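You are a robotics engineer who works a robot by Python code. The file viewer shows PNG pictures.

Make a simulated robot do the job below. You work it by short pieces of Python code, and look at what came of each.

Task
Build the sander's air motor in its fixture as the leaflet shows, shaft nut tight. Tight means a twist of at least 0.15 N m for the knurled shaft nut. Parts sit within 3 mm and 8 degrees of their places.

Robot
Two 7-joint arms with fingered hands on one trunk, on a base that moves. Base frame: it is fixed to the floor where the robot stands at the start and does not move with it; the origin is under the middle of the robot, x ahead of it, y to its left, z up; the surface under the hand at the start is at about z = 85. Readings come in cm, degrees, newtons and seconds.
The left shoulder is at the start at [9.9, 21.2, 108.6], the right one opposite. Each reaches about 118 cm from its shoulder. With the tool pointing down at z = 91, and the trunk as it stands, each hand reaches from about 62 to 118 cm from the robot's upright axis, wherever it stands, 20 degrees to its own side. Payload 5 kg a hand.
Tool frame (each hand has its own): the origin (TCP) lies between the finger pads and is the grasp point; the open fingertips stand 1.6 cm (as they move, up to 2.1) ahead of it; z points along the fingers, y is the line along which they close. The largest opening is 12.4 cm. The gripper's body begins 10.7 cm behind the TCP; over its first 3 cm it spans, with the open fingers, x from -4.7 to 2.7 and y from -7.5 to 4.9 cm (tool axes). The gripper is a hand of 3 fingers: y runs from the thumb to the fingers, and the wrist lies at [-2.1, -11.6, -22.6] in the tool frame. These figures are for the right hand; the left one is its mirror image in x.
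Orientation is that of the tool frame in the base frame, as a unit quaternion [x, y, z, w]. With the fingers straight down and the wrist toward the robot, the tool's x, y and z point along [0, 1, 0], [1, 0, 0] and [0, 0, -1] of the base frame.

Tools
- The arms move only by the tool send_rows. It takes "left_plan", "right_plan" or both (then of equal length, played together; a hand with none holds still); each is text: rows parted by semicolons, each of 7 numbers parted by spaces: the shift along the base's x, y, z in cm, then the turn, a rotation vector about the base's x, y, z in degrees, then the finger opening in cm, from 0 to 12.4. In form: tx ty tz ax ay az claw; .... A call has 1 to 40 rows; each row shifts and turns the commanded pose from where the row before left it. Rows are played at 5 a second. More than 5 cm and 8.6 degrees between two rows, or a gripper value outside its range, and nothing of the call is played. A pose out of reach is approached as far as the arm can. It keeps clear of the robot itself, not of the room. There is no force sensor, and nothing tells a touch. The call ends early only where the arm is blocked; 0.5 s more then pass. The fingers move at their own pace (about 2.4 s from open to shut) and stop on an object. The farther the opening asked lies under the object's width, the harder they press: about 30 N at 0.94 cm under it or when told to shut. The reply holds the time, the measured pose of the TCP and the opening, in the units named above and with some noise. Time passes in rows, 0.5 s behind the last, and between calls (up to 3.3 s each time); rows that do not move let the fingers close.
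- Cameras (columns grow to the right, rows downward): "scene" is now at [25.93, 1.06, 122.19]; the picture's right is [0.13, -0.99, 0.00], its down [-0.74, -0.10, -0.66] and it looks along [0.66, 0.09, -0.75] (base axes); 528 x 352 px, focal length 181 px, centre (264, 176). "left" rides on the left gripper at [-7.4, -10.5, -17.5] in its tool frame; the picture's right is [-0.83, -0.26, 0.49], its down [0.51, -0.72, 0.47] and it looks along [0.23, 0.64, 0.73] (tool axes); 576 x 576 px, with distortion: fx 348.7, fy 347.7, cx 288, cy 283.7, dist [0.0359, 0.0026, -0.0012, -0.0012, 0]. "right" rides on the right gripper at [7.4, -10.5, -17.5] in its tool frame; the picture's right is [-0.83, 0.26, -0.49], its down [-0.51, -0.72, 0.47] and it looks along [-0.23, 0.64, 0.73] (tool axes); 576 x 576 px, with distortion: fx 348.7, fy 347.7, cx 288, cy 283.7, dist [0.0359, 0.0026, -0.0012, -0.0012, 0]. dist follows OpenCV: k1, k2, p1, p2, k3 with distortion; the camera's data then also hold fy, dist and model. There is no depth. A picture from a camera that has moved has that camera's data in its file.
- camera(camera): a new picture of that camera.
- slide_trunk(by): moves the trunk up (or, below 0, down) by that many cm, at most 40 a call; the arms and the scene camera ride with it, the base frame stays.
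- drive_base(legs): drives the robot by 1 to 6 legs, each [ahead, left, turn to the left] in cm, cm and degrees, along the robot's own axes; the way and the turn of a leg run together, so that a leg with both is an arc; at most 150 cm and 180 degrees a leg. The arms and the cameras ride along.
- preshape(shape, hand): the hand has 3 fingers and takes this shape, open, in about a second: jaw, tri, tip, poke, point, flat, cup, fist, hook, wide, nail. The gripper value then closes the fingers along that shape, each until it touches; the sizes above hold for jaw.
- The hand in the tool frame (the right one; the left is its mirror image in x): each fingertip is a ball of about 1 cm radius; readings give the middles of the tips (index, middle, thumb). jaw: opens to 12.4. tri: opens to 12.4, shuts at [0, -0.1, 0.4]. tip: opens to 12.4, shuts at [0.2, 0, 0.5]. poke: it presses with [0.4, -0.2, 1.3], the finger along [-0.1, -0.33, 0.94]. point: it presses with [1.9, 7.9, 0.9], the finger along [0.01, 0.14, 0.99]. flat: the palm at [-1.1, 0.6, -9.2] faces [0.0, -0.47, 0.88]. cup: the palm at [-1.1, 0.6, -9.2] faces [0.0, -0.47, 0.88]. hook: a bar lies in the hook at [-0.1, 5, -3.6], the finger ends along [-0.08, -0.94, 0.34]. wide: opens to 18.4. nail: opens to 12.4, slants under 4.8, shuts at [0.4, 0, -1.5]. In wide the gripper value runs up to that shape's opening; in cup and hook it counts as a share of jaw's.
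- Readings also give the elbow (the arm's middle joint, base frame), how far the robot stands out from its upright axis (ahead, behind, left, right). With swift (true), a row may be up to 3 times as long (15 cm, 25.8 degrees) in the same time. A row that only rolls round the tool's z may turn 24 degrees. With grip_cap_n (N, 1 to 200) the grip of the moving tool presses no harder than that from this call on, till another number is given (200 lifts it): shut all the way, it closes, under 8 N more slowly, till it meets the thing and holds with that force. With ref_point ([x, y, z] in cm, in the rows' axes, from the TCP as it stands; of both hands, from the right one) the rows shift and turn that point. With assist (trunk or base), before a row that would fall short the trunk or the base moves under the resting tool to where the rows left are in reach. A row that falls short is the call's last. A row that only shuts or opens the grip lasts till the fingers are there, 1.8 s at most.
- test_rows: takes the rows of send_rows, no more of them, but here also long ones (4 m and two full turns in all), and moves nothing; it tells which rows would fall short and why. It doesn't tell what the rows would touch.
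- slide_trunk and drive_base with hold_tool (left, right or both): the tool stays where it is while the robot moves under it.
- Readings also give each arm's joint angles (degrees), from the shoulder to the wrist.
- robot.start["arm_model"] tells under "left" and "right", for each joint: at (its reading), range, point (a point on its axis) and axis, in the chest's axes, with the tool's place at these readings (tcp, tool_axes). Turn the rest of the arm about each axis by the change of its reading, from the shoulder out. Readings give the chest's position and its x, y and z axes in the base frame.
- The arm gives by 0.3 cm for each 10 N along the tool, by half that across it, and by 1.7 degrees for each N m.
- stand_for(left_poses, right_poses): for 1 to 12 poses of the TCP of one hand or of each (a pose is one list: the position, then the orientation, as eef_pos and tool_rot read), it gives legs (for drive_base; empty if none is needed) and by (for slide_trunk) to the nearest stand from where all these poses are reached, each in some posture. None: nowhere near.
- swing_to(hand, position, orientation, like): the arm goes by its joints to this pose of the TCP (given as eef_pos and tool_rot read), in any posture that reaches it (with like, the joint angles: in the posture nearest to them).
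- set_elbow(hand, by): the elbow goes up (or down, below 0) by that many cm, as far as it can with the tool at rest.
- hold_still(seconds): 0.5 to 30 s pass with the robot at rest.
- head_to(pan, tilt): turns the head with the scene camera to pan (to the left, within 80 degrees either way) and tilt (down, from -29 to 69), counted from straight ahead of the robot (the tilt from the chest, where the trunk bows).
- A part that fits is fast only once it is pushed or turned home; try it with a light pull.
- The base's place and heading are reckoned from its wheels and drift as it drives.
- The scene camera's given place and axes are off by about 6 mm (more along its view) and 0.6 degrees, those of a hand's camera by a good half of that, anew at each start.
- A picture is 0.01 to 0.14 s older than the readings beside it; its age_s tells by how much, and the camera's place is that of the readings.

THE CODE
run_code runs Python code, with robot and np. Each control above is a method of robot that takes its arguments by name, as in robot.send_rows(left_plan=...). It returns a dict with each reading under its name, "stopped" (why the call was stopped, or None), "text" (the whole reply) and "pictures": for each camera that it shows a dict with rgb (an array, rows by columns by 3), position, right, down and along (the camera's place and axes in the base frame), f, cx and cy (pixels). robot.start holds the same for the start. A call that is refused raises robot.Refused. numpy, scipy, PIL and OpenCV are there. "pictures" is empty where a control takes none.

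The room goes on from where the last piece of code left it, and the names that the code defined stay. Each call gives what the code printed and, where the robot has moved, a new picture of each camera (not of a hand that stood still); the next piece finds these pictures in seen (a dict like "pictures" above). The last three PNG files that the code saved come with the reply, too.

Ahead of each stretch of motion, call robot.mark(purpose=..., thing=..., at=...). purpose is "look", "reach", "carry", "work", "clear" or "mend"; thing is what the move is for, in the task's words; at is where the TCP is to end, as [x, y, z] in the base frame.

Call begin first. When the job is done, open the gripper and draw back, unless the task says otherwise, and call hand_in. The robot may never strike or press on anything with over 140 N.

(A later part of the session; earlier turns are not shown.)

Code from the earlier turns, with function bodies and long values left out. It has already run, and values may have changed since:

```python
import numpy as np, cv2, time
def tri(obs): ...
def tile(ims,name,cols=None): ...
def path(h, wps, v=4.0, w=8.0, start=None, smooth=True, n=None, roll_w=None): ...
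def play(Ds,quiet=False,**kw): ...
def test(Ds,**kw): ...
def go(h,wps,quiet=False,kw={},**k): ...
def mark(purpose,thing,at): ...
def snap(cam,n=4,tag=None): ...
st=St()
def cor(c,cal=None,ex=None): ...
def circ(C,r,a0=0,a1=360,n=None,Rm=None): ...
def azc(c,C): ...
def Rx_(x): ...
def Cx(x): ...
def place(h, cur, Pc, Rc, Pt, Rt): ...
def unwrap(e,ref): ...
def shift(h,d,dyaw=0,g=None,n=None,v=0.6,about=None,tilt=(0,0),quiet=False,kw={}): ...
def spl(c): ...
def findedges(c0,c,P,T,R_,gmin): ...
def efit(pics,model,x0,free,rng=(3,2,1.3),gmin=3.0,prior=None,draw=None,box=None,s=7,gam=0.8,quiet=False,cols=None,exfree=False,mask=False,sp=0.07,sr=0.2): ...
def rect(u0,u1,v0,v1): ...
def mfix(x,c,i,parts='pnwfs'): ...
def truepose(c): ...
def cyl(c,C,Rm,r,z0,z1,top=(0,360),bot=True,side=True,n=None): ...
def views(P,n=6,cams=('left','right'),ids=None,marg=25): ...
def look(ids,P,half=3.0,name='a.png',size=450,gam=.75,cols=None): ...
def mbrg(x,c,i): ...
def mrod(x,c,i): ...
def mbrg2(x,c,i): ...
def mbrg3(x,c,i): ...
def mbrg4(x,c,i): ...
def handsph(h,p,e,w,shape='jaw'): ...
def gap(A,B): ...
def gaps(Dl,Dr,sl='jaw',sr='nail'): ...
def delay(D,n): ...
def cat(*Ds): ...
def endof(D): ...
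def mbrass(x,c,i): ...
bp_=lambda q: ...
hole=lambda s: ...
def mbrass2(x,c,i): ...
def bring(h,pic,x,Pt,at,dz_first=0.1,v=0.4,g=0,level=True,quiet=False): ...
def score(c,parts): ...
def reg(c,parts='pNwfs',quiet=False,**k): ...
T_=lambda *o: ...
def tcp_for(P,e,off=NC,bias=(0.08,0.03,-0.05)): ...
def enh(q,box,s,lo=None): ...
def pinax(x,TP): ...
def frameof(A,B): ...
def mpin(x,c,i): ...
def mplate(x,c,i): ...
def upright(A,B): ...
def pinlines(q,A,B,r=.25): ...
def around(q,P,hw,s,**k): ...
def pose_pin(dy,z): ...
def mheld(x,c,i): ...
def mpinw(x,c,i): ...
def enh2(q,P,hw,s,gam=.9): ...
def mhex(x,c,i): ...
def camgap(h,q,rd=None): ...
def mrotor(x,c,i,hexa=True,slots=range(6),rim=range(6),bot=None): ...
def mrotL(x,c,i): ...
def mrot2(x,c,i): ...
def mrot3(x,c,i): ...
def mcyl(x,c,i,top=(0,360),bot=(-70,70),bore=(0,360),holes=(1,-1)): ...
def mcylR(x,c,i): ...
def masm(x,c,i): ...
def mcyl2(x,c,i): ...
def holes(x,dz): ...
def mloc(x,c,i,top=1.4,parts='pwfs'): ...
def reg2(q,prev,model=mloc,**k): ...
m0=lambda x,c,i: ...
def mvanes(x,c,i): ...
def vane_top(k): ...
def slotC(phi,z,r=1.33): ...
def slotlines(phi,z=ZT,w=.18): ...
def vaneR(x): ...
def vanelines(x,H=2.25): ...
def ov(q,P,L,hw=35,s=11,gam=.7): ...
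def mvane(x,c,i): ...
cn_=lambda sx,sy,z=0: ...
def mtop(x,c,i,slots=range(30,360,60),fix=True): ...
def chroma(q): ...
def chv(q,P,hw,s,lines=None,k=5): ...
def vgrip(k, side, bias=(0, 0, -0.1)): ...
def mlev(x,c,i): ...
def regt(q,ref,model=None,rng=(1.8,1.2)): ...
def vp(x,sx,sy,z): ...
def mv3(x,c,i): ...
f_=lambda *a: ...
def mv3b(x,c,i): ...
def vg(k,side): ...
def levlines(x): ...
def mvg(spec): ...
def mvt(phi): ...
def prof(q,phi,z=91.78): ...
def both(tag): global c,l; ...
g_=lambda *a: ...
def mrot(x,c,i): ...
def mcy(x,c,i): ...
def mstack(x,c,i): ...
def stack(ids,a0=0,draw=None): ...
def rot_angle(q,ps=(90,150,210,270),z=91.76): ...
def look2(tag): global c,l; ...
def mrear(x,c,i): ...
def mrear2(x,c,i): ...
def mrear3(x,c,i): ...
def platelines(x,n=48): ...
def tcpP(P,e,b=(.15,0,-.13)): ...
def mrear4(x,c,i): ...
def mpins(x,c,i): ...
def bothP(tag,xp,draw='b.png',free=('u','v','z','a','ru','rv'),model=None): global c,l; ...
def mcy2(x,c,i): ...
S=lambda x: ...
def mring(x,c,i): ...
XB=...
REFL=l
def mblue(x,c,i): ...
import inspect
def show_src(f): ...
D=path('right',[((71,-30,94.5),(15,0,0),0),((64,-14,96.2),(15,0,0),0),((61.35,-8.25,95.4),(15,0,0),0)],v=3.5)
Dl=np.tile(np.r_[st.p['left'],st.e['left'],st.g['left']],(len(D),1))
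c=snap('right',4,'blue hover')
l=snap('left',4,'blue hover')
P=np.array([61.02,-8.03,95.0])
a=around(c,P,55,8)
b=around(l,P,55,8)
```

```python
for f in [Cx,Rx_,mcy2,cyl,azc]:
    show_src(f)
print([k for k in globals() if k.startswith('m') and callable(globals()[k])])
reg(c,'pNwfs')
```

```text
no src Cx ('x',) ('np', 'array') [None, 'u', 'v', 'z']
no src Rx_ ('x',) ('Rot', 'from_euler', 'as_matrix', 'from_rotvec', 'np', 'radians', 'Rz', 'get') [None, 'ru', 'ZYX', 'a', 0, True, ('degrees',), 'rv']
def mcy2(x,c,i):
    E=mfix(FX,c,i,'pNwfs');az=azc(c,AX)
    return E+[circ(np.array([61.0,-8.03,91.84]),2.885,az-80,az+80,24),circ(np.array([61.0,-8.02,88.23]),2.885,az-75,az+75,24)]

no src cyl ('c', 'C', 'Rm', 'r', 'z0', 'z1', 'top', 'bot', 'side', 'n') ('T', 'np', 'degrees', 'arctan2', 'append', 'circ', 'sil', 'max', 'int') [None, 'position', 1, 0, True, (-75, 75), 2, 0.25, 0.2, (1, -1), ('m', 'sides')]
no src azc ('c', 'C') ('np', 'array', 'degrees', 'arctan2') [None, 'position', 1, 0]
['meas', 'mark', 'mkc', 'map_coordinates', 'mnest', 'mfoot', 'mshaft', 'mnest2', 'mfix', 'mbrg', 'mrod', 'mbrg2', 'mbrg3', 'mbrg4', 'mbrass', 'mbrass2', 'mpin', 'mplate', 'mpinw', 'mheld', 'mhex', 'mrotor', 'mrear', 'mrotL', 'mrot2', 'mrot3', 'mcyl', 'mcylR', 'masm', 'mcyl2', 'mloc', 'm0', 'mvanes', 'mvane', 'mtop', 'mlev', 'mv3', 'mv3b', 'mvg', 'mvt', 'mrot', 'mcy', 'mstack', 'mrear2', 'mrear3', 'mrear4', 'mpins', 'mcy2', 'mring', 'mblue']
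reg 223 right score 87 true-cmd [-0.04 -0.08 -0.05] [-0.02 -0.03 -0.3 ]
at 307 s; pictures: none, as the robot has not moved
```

```python
def mb2(x,c,i):
    C=Cx(x);Rm=Rx_(x);cc=Rm.T@(c['position']-C);az=np.degrees(np.arctan2(cc[1],cc[0]))
    if c['cam']=='left':
        return [circ(C,x['r2'],az-80,az+200,26,Rm),circ(C,x['r3'],n=18,Rm=Rm),circ(C,x['ri'],n=14,Rm=Rm),circ(C-Rm[:,2]*x['h'],x['r'],az-75,az+75,20,Rm),circ(C,x['r'],az-70,az+70,18,Rm)]
    a0,a1=x['arc'][i]
    return [circ(C,x['r'],a0,a1,24,Rm),circ(C,x['r2'],a0,a1,20,Rm),circ(C,x['r3'],a0,a1,18,Rm),circ(C,x['ri'],a0,a1,12,Rm),circ(C-Rm[:,2]*x['h'],x['r'],az-60,az+5,10,Rm)]
P0,_=tri([(cor(c),(289.7,357.8)),(cor(l),(471.5,229.8))]) if isinstance(tri([(cor(c),(289.7,357.8)),(cor(l),(471.5,229.8))]),tuple) else (tri([(cor(c),(289.7,357.8)),(cor(l),(471.5,229.8))]),0)
print(P0)
x0=dict(XB);x0.update(u=P0[0],v=P0[1],z=P0[2],ru=0,rv=0,arc=[(-90,120),None])
xb=efit([c,l],mb2,x0,['u','v','z','ru','rv'],rng=(2.5,1.5,1.0),draw='a.png',s=9,gmin=2)
```

```text
[61.   -8.   96.28]
u=60.991(0.01) v=-7.983(0.01) z=96.259(0.01) ru=-3.309(0.45) rv=-1.811(0.48) | n [(78, 84), (91, 96)] med 0.27
at 307 s; pictures: a.png
```

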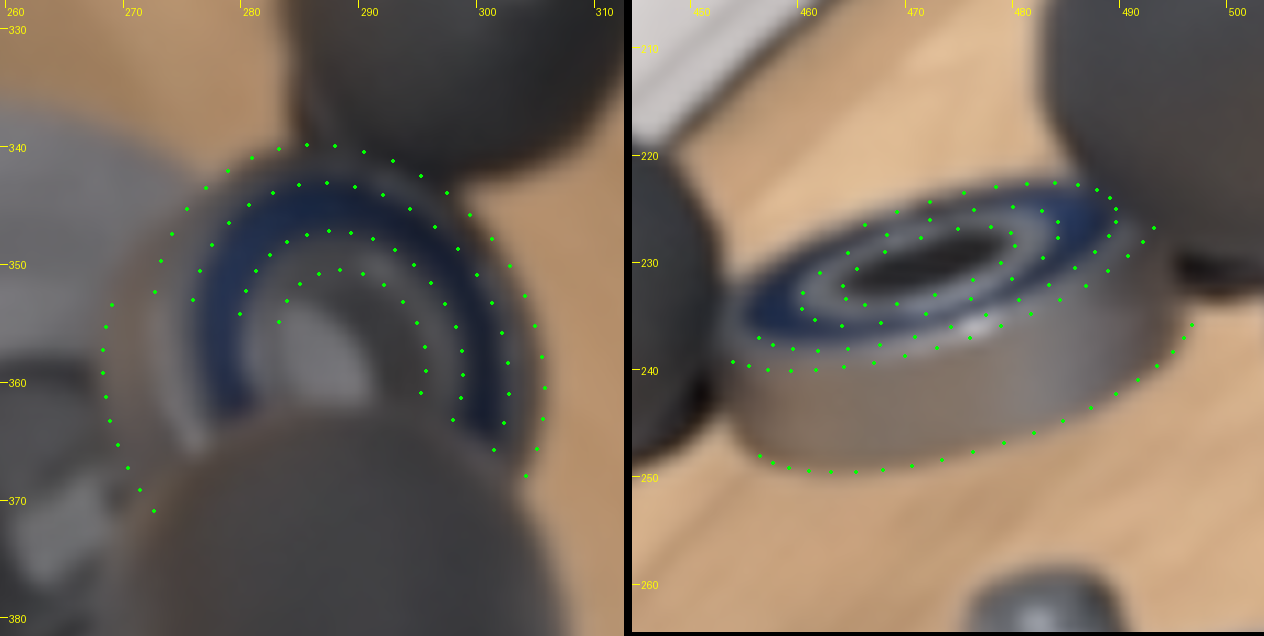

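```python
def mboss(x,c,i):
    C=Cx(x);az=azc(c,C);I=np.eye(3)
    S=np.array([x['su'],x['sv'],x['sz']])
    if c['cam']=='left':
        E=[circ(C,x['rk'],az-130,az+130,26),circ(C,x['rb'],az-90,az+90,24),circ(C-[0,0,x['hb']],x['rb'],az-70,az+70,20),circ(C-[0,0,x['hb']],2.9,az+50,az+140,20)]
        E+=cyl(c,S,I,x['sr'],-1.0,-.2,top=False,bot=None,side=True)
    else:
        E=[circ(C,x['rk'],70,190,16),circ(C,x['rb'],70,190,20),circ(C-[0,0,x['hb']],2.9,30,190,24)]
    return E
x0=dict(u=61.02,v=-8.04,z=92.92,rk=1.11,rb=1.6,hb=.5,su=61.02,sv=-8.03,sz=94.23,sr=.4)
try:
    xs=efit([c,l],mboss,x0,['u','v','z','su','sr'],rng=(2.5,1.5,1.0),draw='a.png',s=7,gmin=2)
except Exception as ex:
    import traceback;traceback.print_exc()
```

```text
u=60.968(0.00) v=-8.034(0.01) z=92.944(0.01) su=61.051(0.01) sr=0.380(0.01) | n [(60, 60), (95, 96)] med 0.24
at 307 s; pictures: a.png
```

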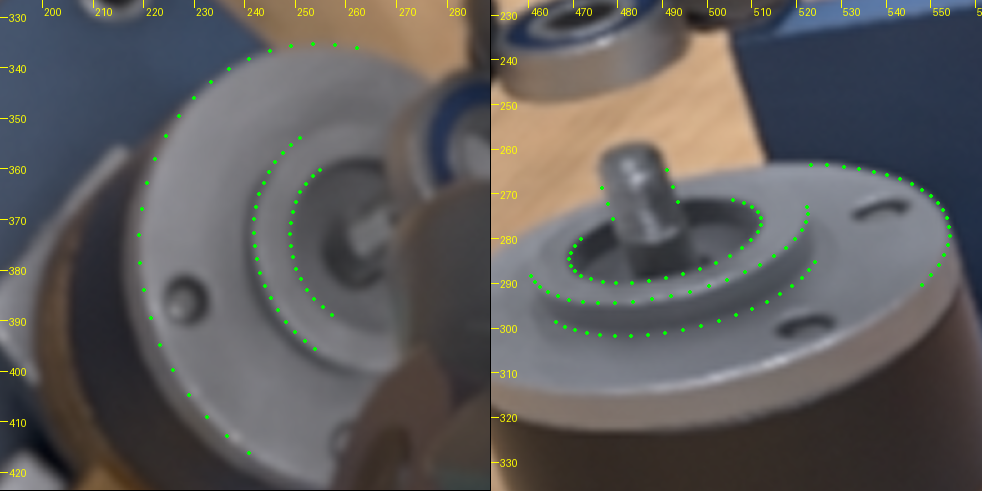

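```python
Pc=Cx(xb);Rc=Rx_(xb)
Pt=np.array([61.03,-8.03,95.05])
p,e=place('right',truepose(c),Pc,Rc,Pt,np.eye(3));e=unwrap(e,15)
print(p,e)
mark('carry','blue bearing',p-[0,0,1.4])
go('right',[(p,e,0)],n=3)
c=snap('right',4,'blue low'); l=snap('left',4,'blue low')
regt(l,REFL,mcy2);reg(c,'pNwfs')
x0=dict(xb);x0.update(u=Pt[0],v=Pt[1],z=Pt[2],ru=0,rv=0)
xb=efit([c,l],mb2,x0,['u','v','z','ru','rv'],rng=(2.5,1.5,1.0),gmin=2)
P=np.array([61.02,-8.03,94.4])
tile([ov(c,P,mb2(xb,cor(c),0),hw=40,s=10),ov(l,P,mb2(xb,cor(l),1),hw=40,s=10)],'a.png')
```

```text
[61.36 -8.24 94.16] [15.03  0.89  3.67]
t 307.6 chest [-5.74, -15.37, 109.69]
right cmd [61.36 -8.24 94.16] [15.03  0.89  3.67] g0.00 | dp [-0.04 -0.06 -0.02] dr [-0.23  0.08 -0.07] w 1.23 q [138.8, 30.5, -96.5, 101.3, 70.9, -66.0, 63.1] tips [[0.49, 1.55, -1.37], [-1.19, -0.47, -6.74], [0.3, -2.03, -1.59]]
226 left true-cmd [ 0.17 -0.06 -0.26] [-0.08 -0.12  0.07] trk med 0.37
reg 225 right score 83 true-cmd [ 0.02 -0.22 -0.08] [-0.04  0.06 -0.37]
u=61.072(0.01) v=-8.209(0.01) z=94.979(0.01) ru=-0.991(0.39) rv=-0.386(0.43) | n [(80, 84), (95, 96)] med 0.23 
Traceback (most recent call last):
  File "code214", line 13, in <module>
    tile([ov(c,P,mb2(xb,cor(c),0),hw=40,s=10),ov(l,P,mb2(xb,cor(l),1),hw=40,s=10)],'a.png')
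          ~~^^^^^^^^^^^^^^^^^^^^^^^^^^^^^^^^^
  File "code119", line 11, in ov
    cc=cor(q);return around(q,P,hw,s,gam=gam,lines=[proj(cc,k) for k in L])
                     ~~~~~~^^^^^^^^^^^^^^^^^^^^^^^^^^^^^^^^^^^^^^^^^^^^^^^^
  File "code66", line 14, in around
    uv=proj(cor(q),P)[0];return zoom(q,(uv[0]-hw,uv[1]-hw,uv[0]+hw,uv[1]+hw),s,grid=5,**k)
                                ~~~~^^^^^^^^^^^^^^^^^^^^^^^^^^^^^^^^^^^^^^^^^^^^^^^^^^^^^^
ValueError: incorrect coordinate type
at 308 s; pictures: scene, right
```

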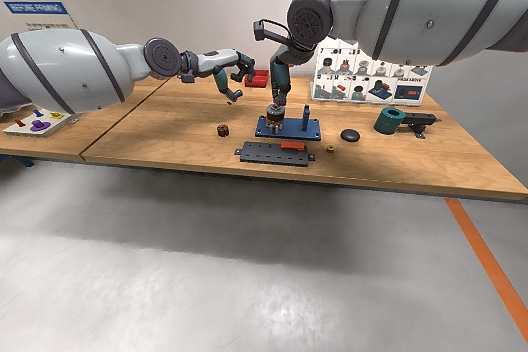

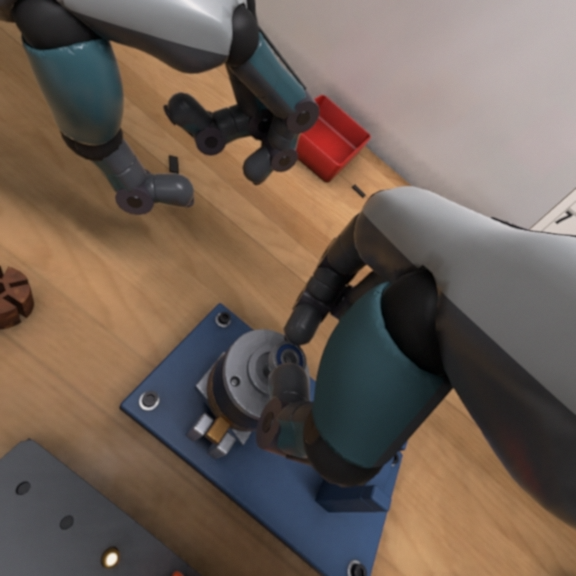

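```python
def L0(E): return [k[0] if isinstance(k,tuple) else k for k in E]
xs=efit([c,l],mboss,xs,['u','v','z','su'],rng=(2.5,1.5,1.0),gmin=2)
S=np.array([61.04,-8.03,94.23])
def shl(q): 
    return L0(cyl(cor(q),S,np.eye(3),.38,-1.0,0,top=True,bot=None,side=True))
P=np.array([61.02,-8.03,94.4])
tile([ov(c,P,L0(mb2(xb,cor(c),0))+shl(c),hw=40,s=10),ov(l,P,L0(mb2(xb,cor(l),1))+shl(l),hw=40,s=10)],'a.png')
```

```text
u=60.974(0.00) v=-8.042(0.01) z=92.940(0.01) su=61.055(0.01) | n [(60, 60), (96, 96)] med 0.23 
Traceback (most recent call last):
  File "code215", line 8, in <module>
    tile([ov(c,P,L0(mb2(xb,cor(c),0))+shl(c),hw=40,s=10),ov(l,P,L0(mb2(xb,cor(l),1))+shl(l),hw=40,s=10)],'a.png')
                                      ~~~^^^
  File "code215", line 6, in shl
    return L0(cyl(cor(q),S,np.eye(3),.38,-1.0,0,top=True,bot=None,side=True))
              ~~~^^^^^^^^^^^^^^^^^^^^^^^^^^^^^^^^^^^^^^^^^^^^^^^^^^^^^^^^^^^
TypeError: 'bool' object is not subscriptable
at 308 s; pictures: none, as the robot has not moved
```

```python
def shl(q): 
    return [circ(S,.3,n=16)[0],circ(S-[0,0,.08],.38,n=16)[0]]
print(type(circ(S,.3,n=16)))
tile([ov(c,P,L0(mb2(xb,cor(c),0))+shl(c),hw=40,s=10),ov(l,P,L0(mb2(xb,cor(l),1))+shl(l),hw=40,s=10)],'a.png')
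```

```text
<class 'tuple'>
at 308 s; pictures: a.png
```

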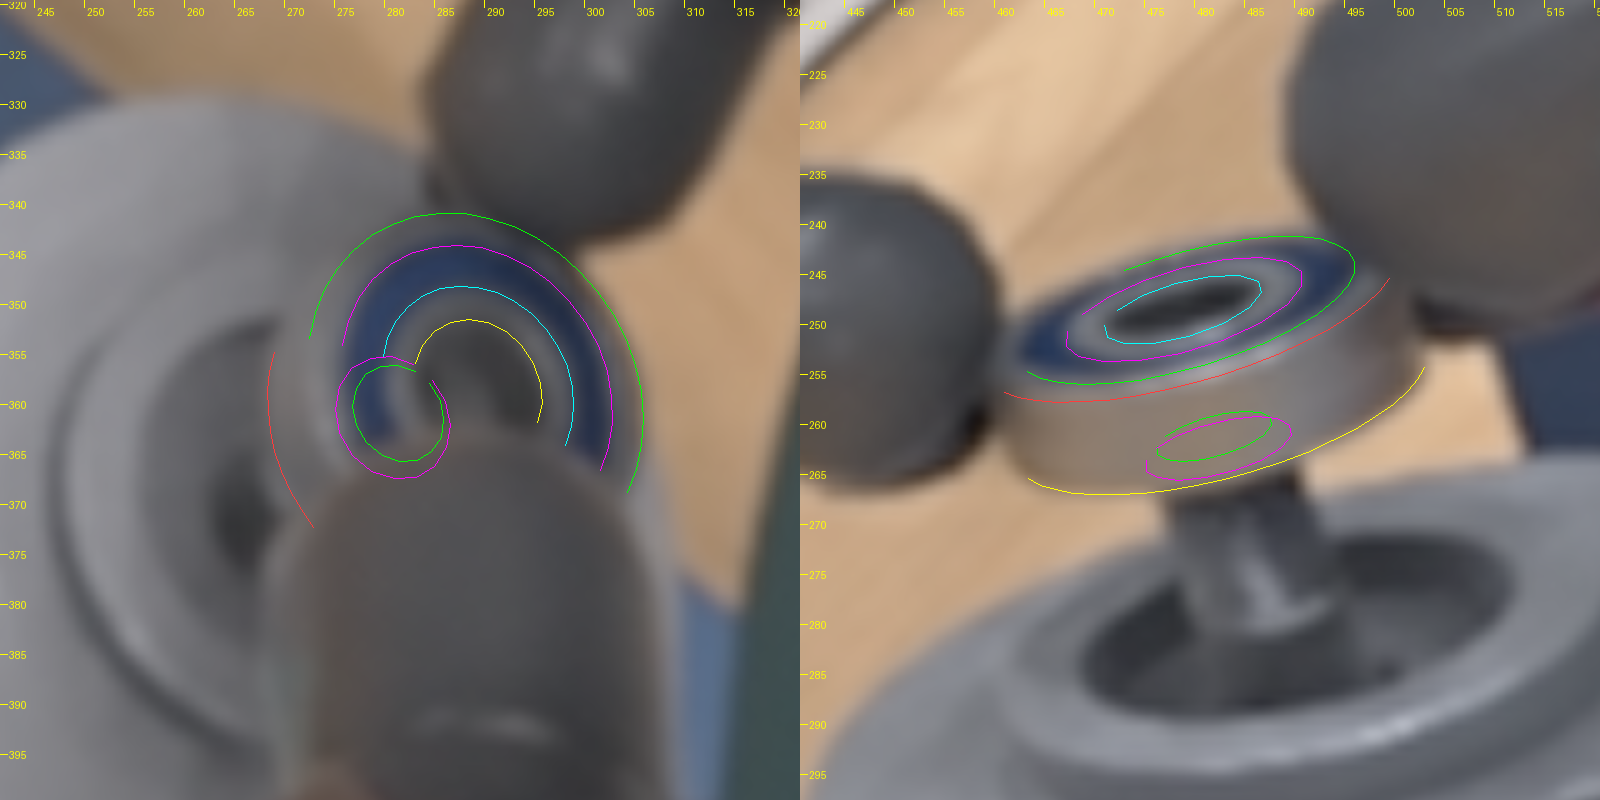

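```python
shift('right',(-0.04,0.17,0),n=1)
def chk_blue(z=None,draw=True):
    global c,l,xb
    c=snap('right',4,'blue'); l=snap('left',4,'blue')
    regt(l,REFL,mcy2);reg(c,'pNwfs')
    x0=dict(xb)
    if z is not None: x0.update(z)
    xb=efit([c,l],mb2,x0,['u','v','z','ru','rv'],rng=(2.5,1.5,1.0),gmin=2)
    P=Cx(xb)-[0,0,.5]
    tile([ov(c,P,L0(mb2(xb,cor(c),0)),hw=40,s=10),ov(l,P,L0(mb2(xb,cor(l),1)),hw=40,s=10)],'a.png')
chk_blue(dict(u=61.03,v=-8.05))
```

```text
t 308.2 chest [-5.76, -15.35, 109.69]
right cmd [61.32 -8.07 94.16] [15.03  0.89  3.67] g0.00 | dp [ 0.01 -0.02 -0.05] dr [-0.23  0.08 -0.07] w 1.23 q [138.8, 30.2, -96.4, 101.2, 70.8, -66.1, 63.3] tips [[0.49, 1.55, -1.37], [-1.19, -0.47, -6.74], [0.3, -2.03, -1.59]]
228 left true-cmd [ 0.18 -0.04 -0.26] [-0.13 -0.16  0.05] trk med 0.42
reg 227 right score 86 true-cmd [ 0.01 -0.12 -0.11] [-0.07  0.14 -0.36]
u=61.019(0.01) v=-7.928(0.01) z=94.946(0.01) ru=-0.253(0.43) rv=-1.216(0.45) | n [(80, 84), (92, 96)] med 0.25
at 308 s; pictures: scene, a.png
```

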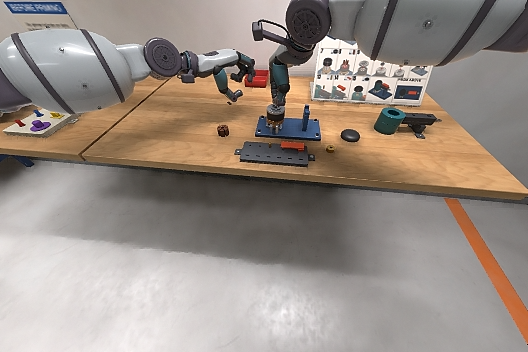

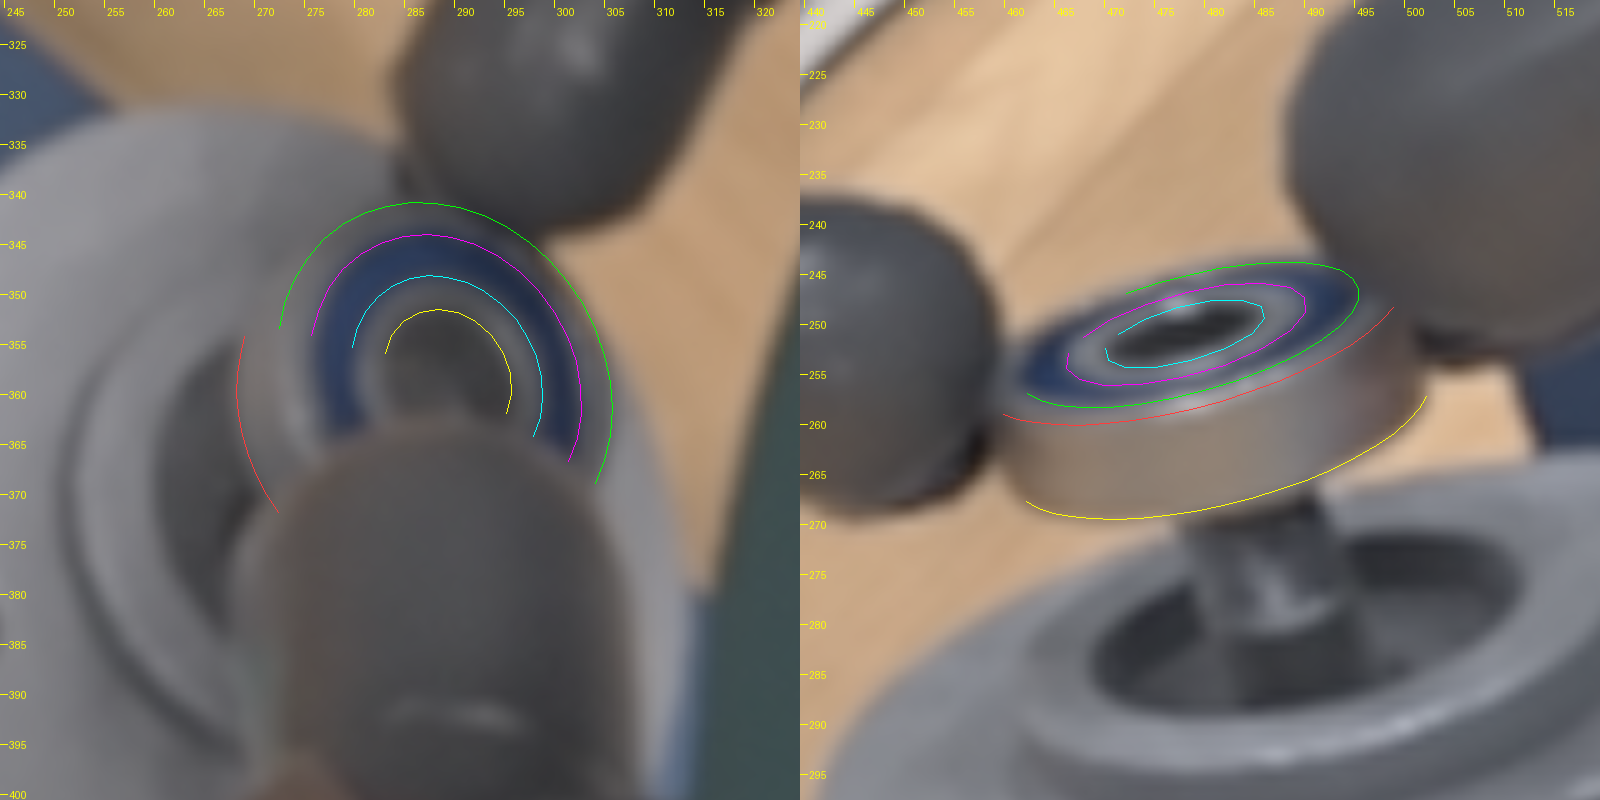

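```python
chk_blue()
```

```text
230 left true-cmd [ 0.17 -0.05 -0.26] [-0.06 -0.16  0.05] trk med 0.42
reg 229 right score 87 true-cmd [ 0.01 -0.12 -0.11] [-0.07  0.12 -0.36]
u=61.015(0.01) v=-7.930(0.01) z=94.949(0.01) ru=-0.591(0.42) rv=-1.075(0.45) | n [(82, 84), (92, 96)] med 0.24
at 308 s; pictures: a.png
```

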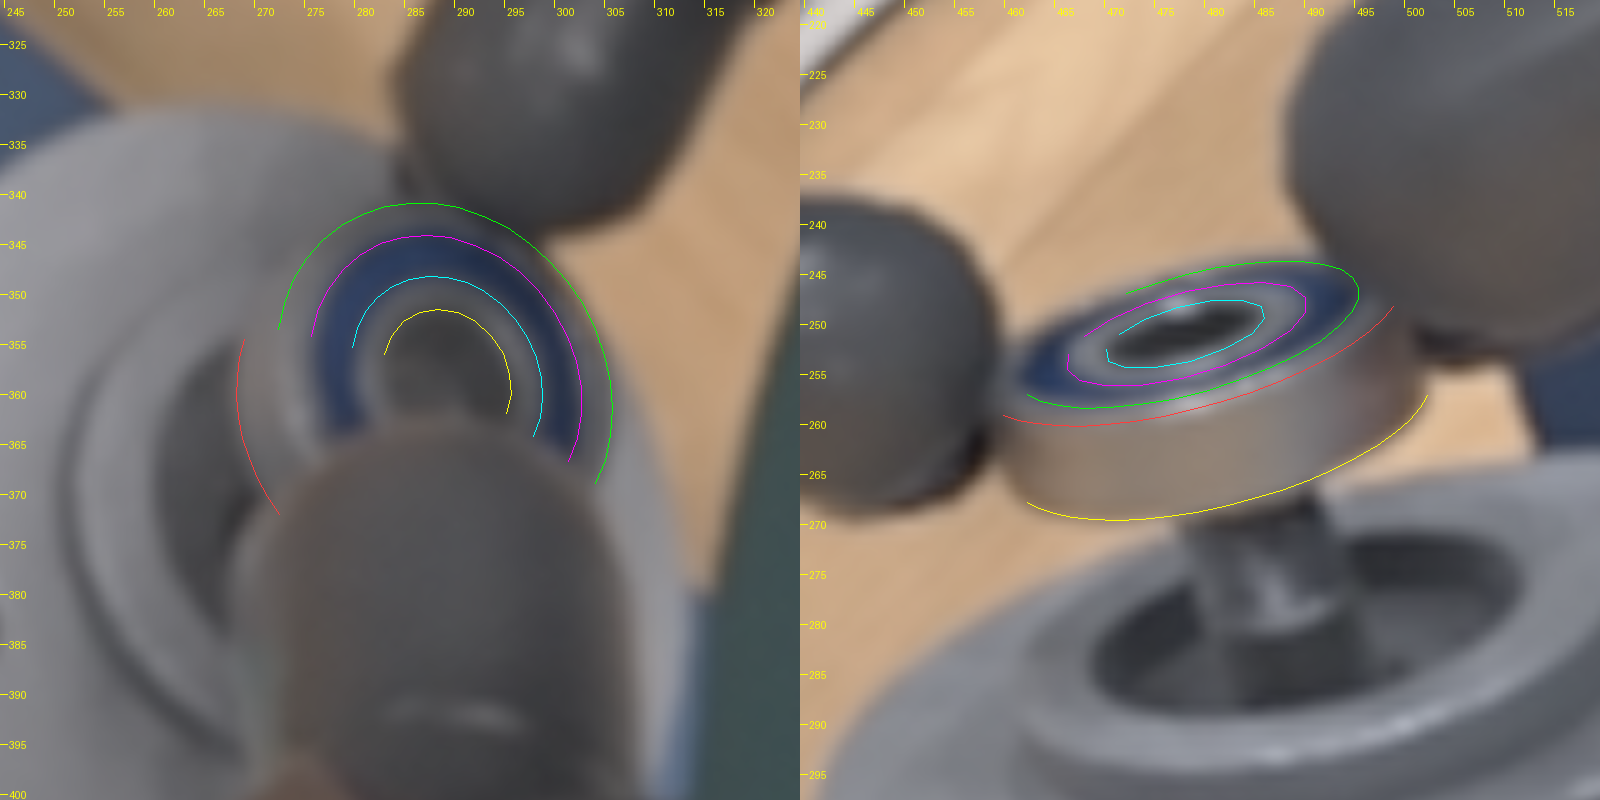

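```python
p=st.p['right'].copy();e=st.e['right'].copy()
D=np.array([np.r_[p,e,0],np.r_[p+[0.01,-.1,0],e,0],np.r_[p+[0.01,-.1,-.1],e,0],np.r_[p+[0.01,-.1,-.3],e,0],np.r_[p+[0.01,-.1,-.5],e,0]])
play({'right':D})
chk_blue(dict(u=61.03,v=-8.03,z=94.45))
```

```text
t 309.4 chest [-5.76, -15.36, 109.69]
right cmd [61.33 -8.17 93.66] [15.03  0.89  3.67] g0.00 | dp [-0.09 -0.07 -0.06] dr [-0.23  0.08 -0.07] w 1.23 q [138.4, 30.3, -96.5, 101.5, 70.3, -65.9, 63.5] tips [[0.49, 1.55, -1.37], [-1.19, -0.47, -6.74], [0.43, -2.05, -1.66]]
232 left true-cmd [ 0.17 -0.07 -0.25] [-0.17 -0.1   0.13] trk med 0.56
reg 231 right score 84 true-cmd [-0.06 -0.12 -0.11] [-0.08 -0.   -0.4 ]
u=60.984(0.01) v=-8.032(0.01) z=94.412(0.01) ru=-1.335(0.42) rv=0.810(0.44) | n [(81, 84), (94, 96)] med 0.28
at 309 s; pictures: scene, right, a.png
```

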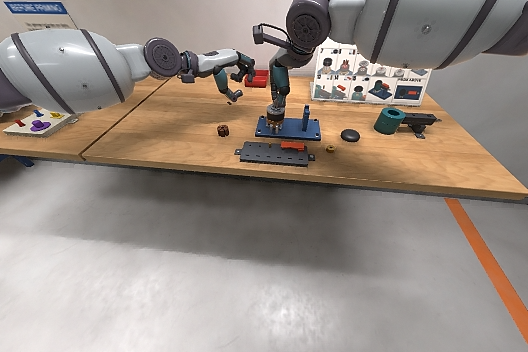

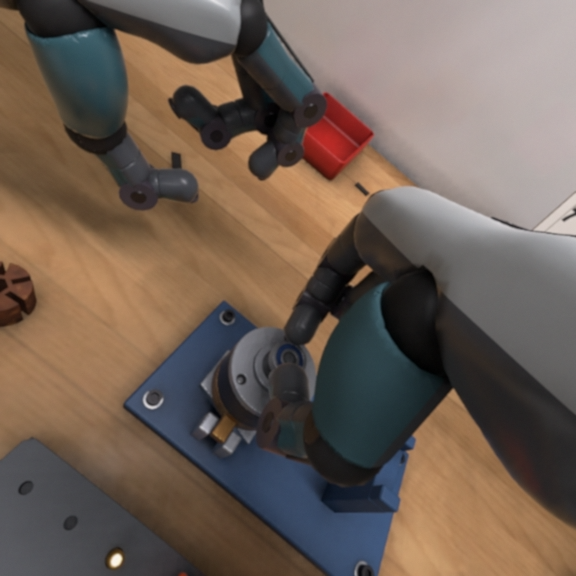

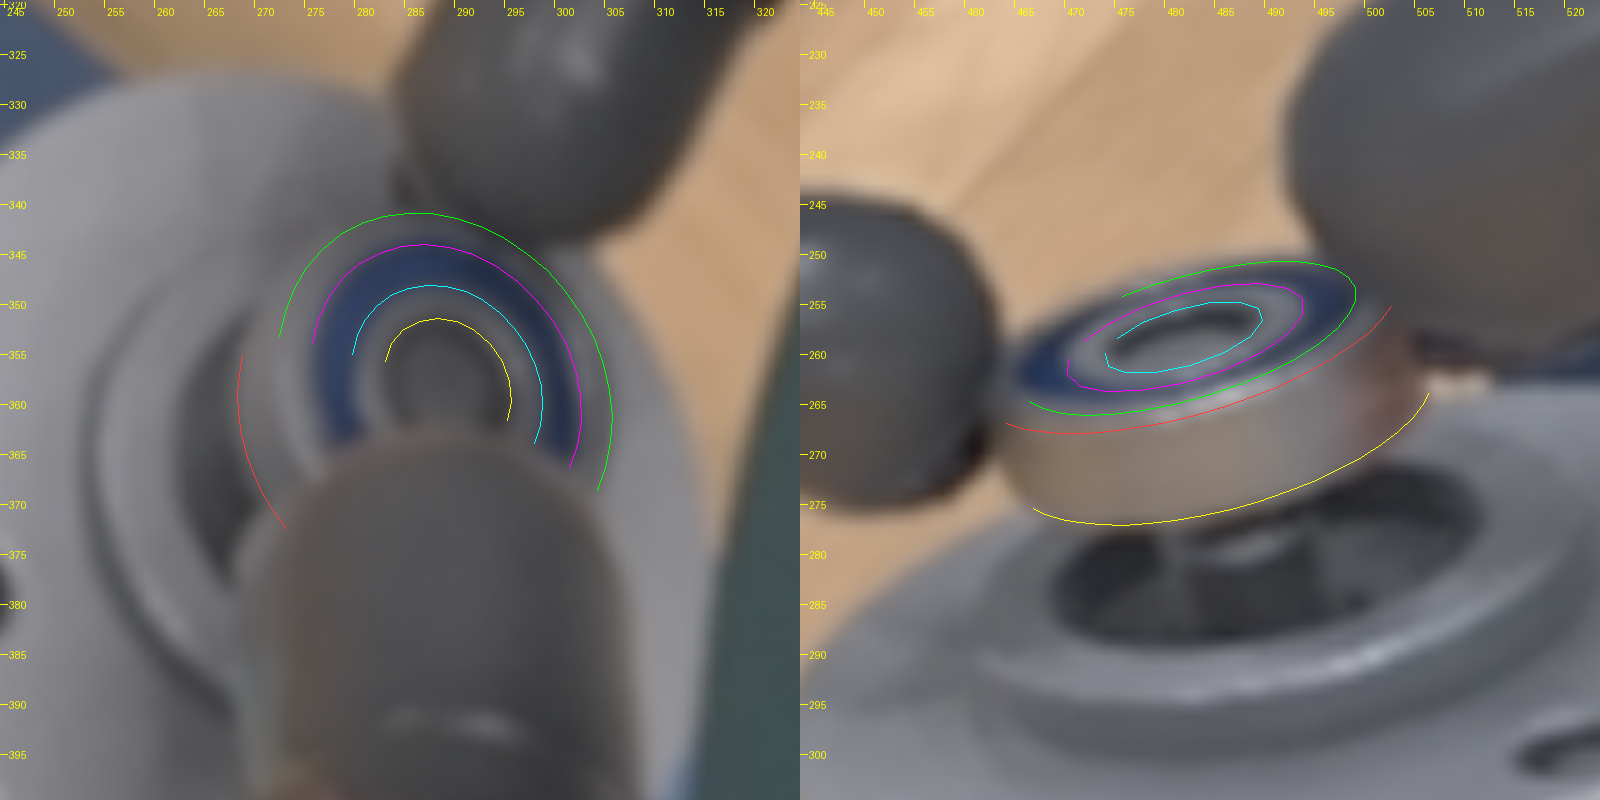

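```python
shift('right',(0.02,0,-.75),n=3)
chk_blue(dict(u=61.0,v=-8.03,z=93.67))
```

```text
t 310.3 chest [-5.76, -15.34, 109.69]
right cmd [61.35 -8.17 92.91] [15.03  0.89  3.67] g0.00 | dp [-0.04 -0.02 -0.01] dr [-0.23  0.08 -0.07] w 1.23 q [137.8, 30.4, -96.7, 101.6, 69.7, -65.6, 63.7] tips [[0.49, 1.55, -1.37], [-1.19, -0.47, -6.74], [0.43, -2.05, -1.66]]
234 left true-cmd [ 0.19 -0.06 -0.27] [-0.15 -0.09  0.14] trk med 0.52
reg 233 right score 85 true-cmd [-0.05 -0.16 -0.1 ] [-0.07  0.14 -0.37]
u=61.015(0.01) v=-8.054(0.01) z=93.681(0.01) ru=-0.576(0.42) rv=-0.107(0.45) | n [(72, 84), (91, 96)] med 0.24
at 310 s; pictures: scene, right, a.png
```

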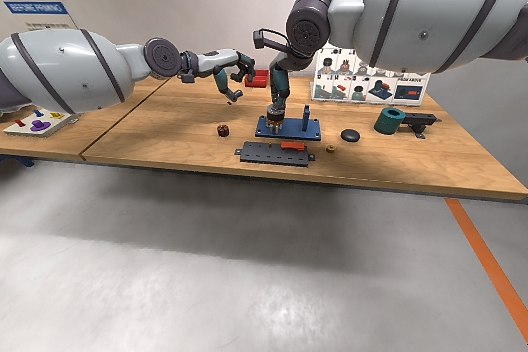

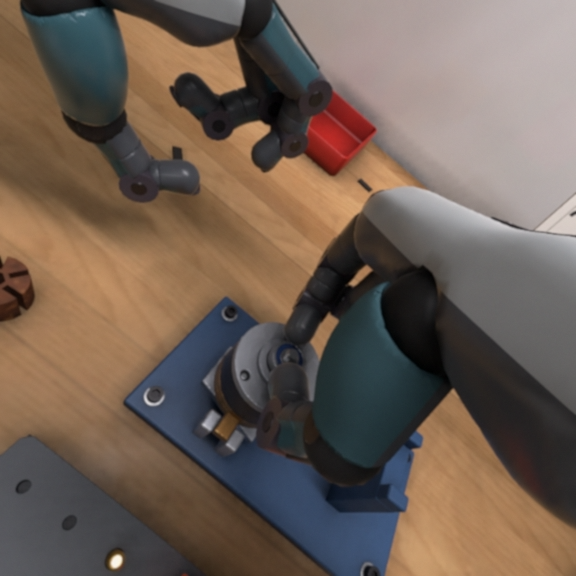

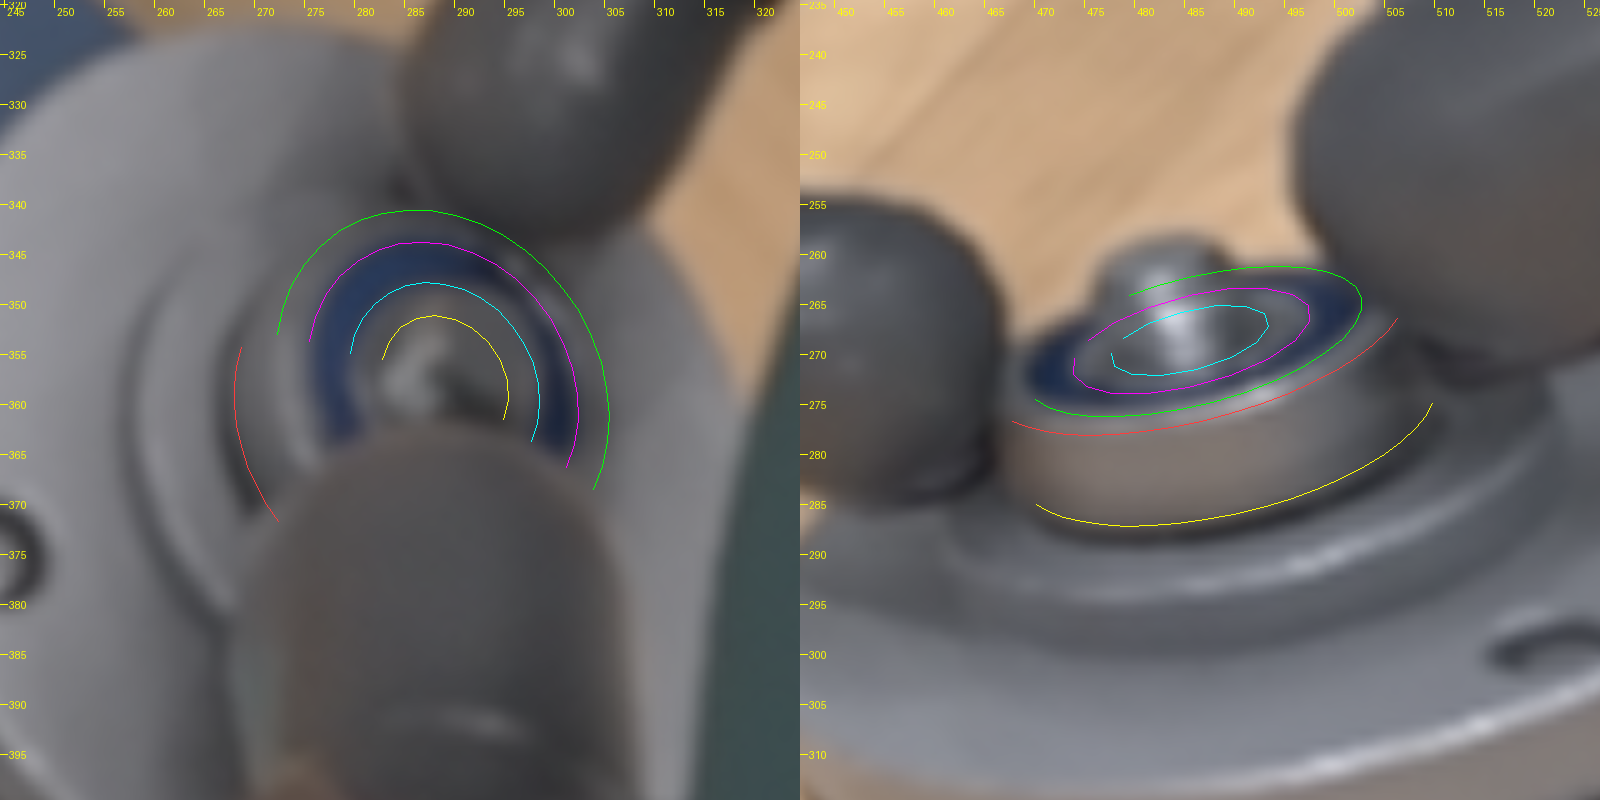

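```python
mark('clear','blue bearing',st.p['right'])
go('right',[(st.p['right'],st.e['right'],2.6)],n=1)
chk_blue(dict(u=61.0,v=-8.03,z=93.0))
```

```text
t 311.5 chest [-5.76, -15.36, 109.69]
right cmd [61.35 -8.17 92.91] [15.03  0.89  3.67] g2.60 | dp [-0.05 -0.07 -0.01] dr [-0.23  0.08 -0.07] w 2.5 q [137.8, 30.5, -96.7, 101.6, 69.6, -65.6, 63.7] tips [[0.38, 2.27, -1.39], [-1.19, -0.57, -5.79], [0.4, -2.41, -1.64]]
236 left true-cmd [ 0.17 -0.08 -0.25] [-0.22 -0.08  0.2 ] trk med 0.39
reg 235 right score 82 true-cmd [-0.04 -0.22 -0.12] [-0.09  0.13 -0.38]
u=60.928(0.01) v=-7.931(0.01) z=93.039(0.01) ru=-2.058(0.65) rv=-4.017(0.66) | n [(58, 84), (72, 96)] med 0.32
at 312 s; pictures: scene, right, a.png
```

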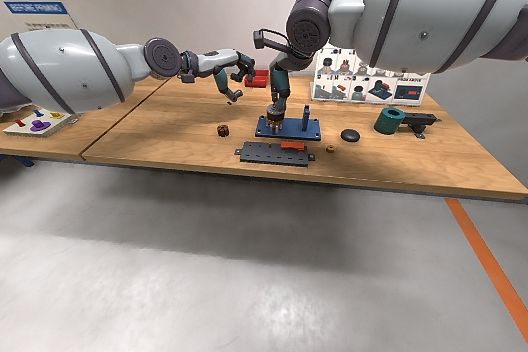

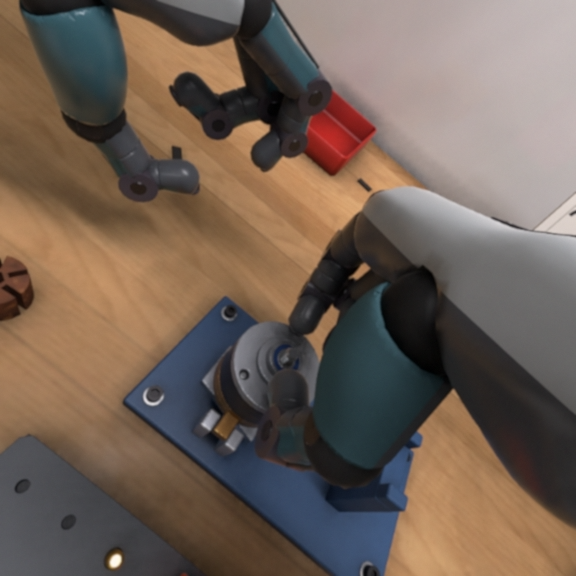

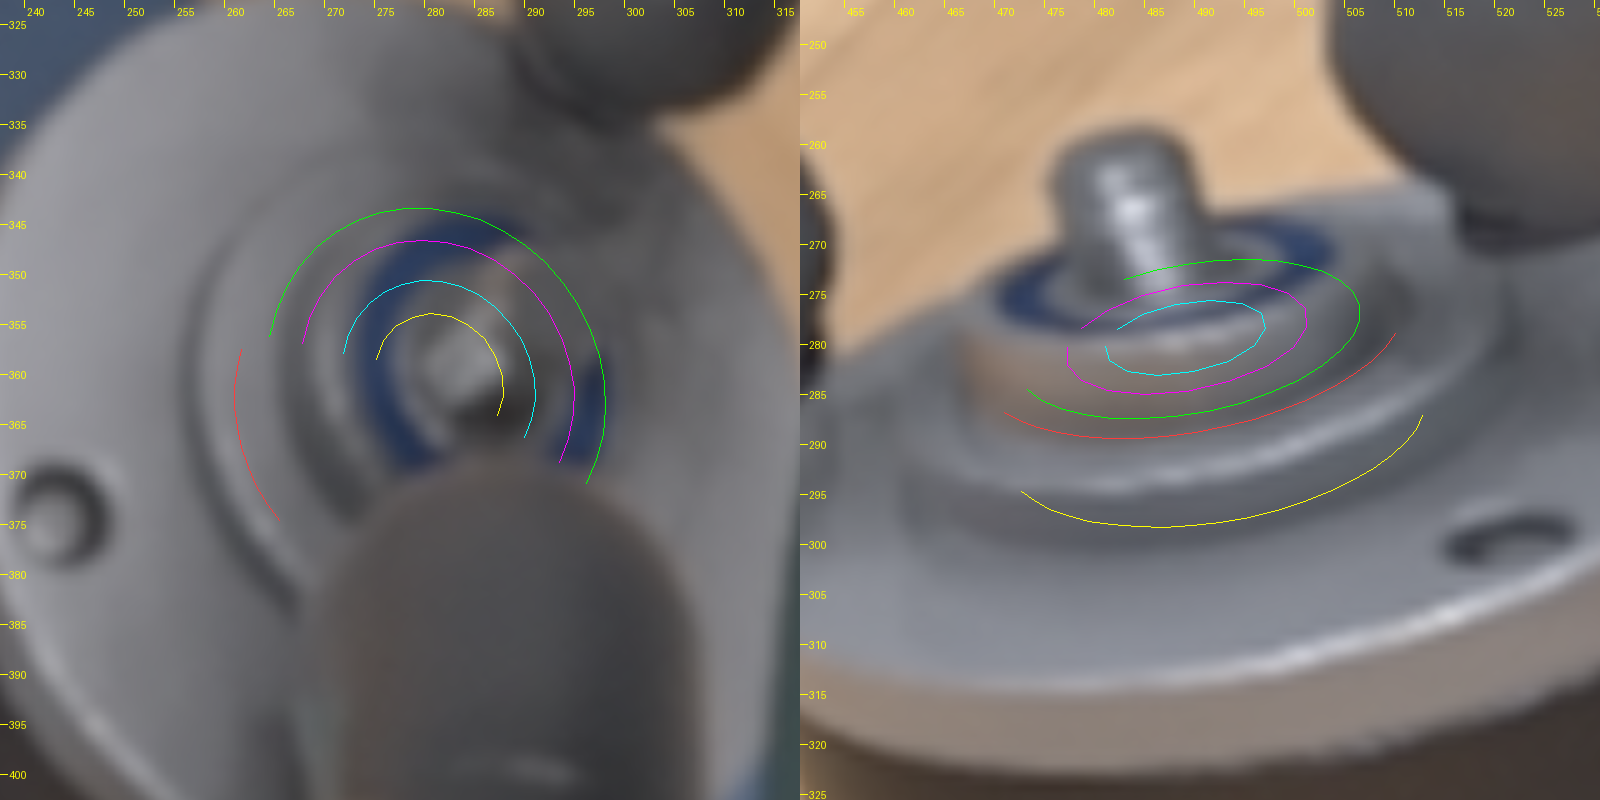

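```python
chk_blue(dict(u=61.02,v=-8.04,z=93.48,ru=0,rv=0))
xs=efit([c,l],mboss,xs,['u','v','z','su'],rng=(2.5,1.5,1.0),gmin=2)
```

```text
238 left true-cmd [ 0.18 -0.08 -0.26] [-0.23 -0.09  0.18] trk med 0.37
reg 237 right score 81 true-cmd [-0.04 -0.22 -0.13] [-0.07  0.09 -0.41]
u=60.994(0.01) v=-8.026(0.01) z=93.434(0.01) ru=4.079(0.43) rv=-4.673(0.51) | n [(69, 84), (91, 96)] med 0.23 
u=60.986(0.00) v=-8.037(0.01) z=92.908(0.01) su=61.045(0.01) | n [(57, 60), (89, 96)] med 0.23
at 312 s; pictures: a.png
```

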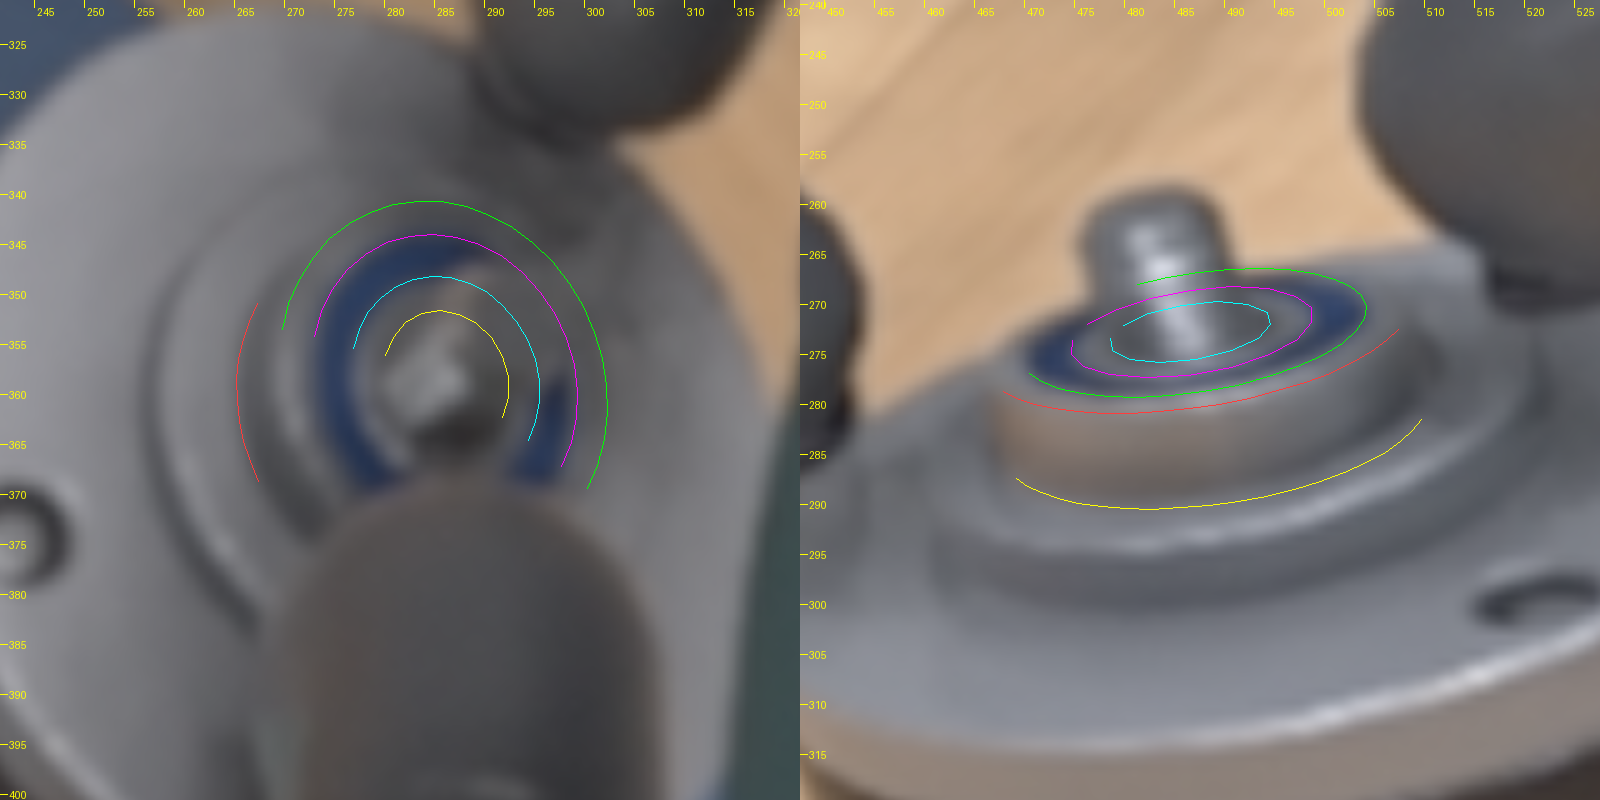

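```python
mark('mend','blue bearing',st.p['right']+[-.05,0,-.1])
p=st.p['right']+[-.05,0.02,0];e=st.e['right'].copy()
D=np.array([np.r_[st.p['right'],e,2.6],np.r_[p,e,2.6],np.r_[p,e,0]])
play({'right':D},grip_cap_n=4)
chk_blue(dict(u=61.0,v=-8.04,z=93.45,ru=0,rv=0))
```

```text
t 313.6 chest [-5.73, -15.37, 109.69]
right cmd [61.3  -8.15 92.91] [15.03  0.89  3.67] g0.00 | dp [ 0.09 -0.07  0.08] dr [-0.15  0.   -0.08] w 0.78 q [137.8, 30.4, -96.6, 101.5, 69.6, -65.6, 63.8] tips [[0.65, 1.36, -1.34], [-1.22, -0.43, -6.57], [0.29, -1.62, -1.7]]
240 left true-cmd [ 0.19 -0.07 -0.23] [-0.12  0.11  0.14] trk med 0.38
reg 239 right score 84 true-cmd [ 0.07 -0.19 -0.09] [-0.09  0.07 -0.38]
u=60.902(0.01) v=-7.973(0.01) z=93.467(0.01) ru=-2.423(0.58) rv=-6.819(0.62) | n [(58, 84), (81, 96)] med 0.29
at 315 s; pictures: scene, right, a.png
```

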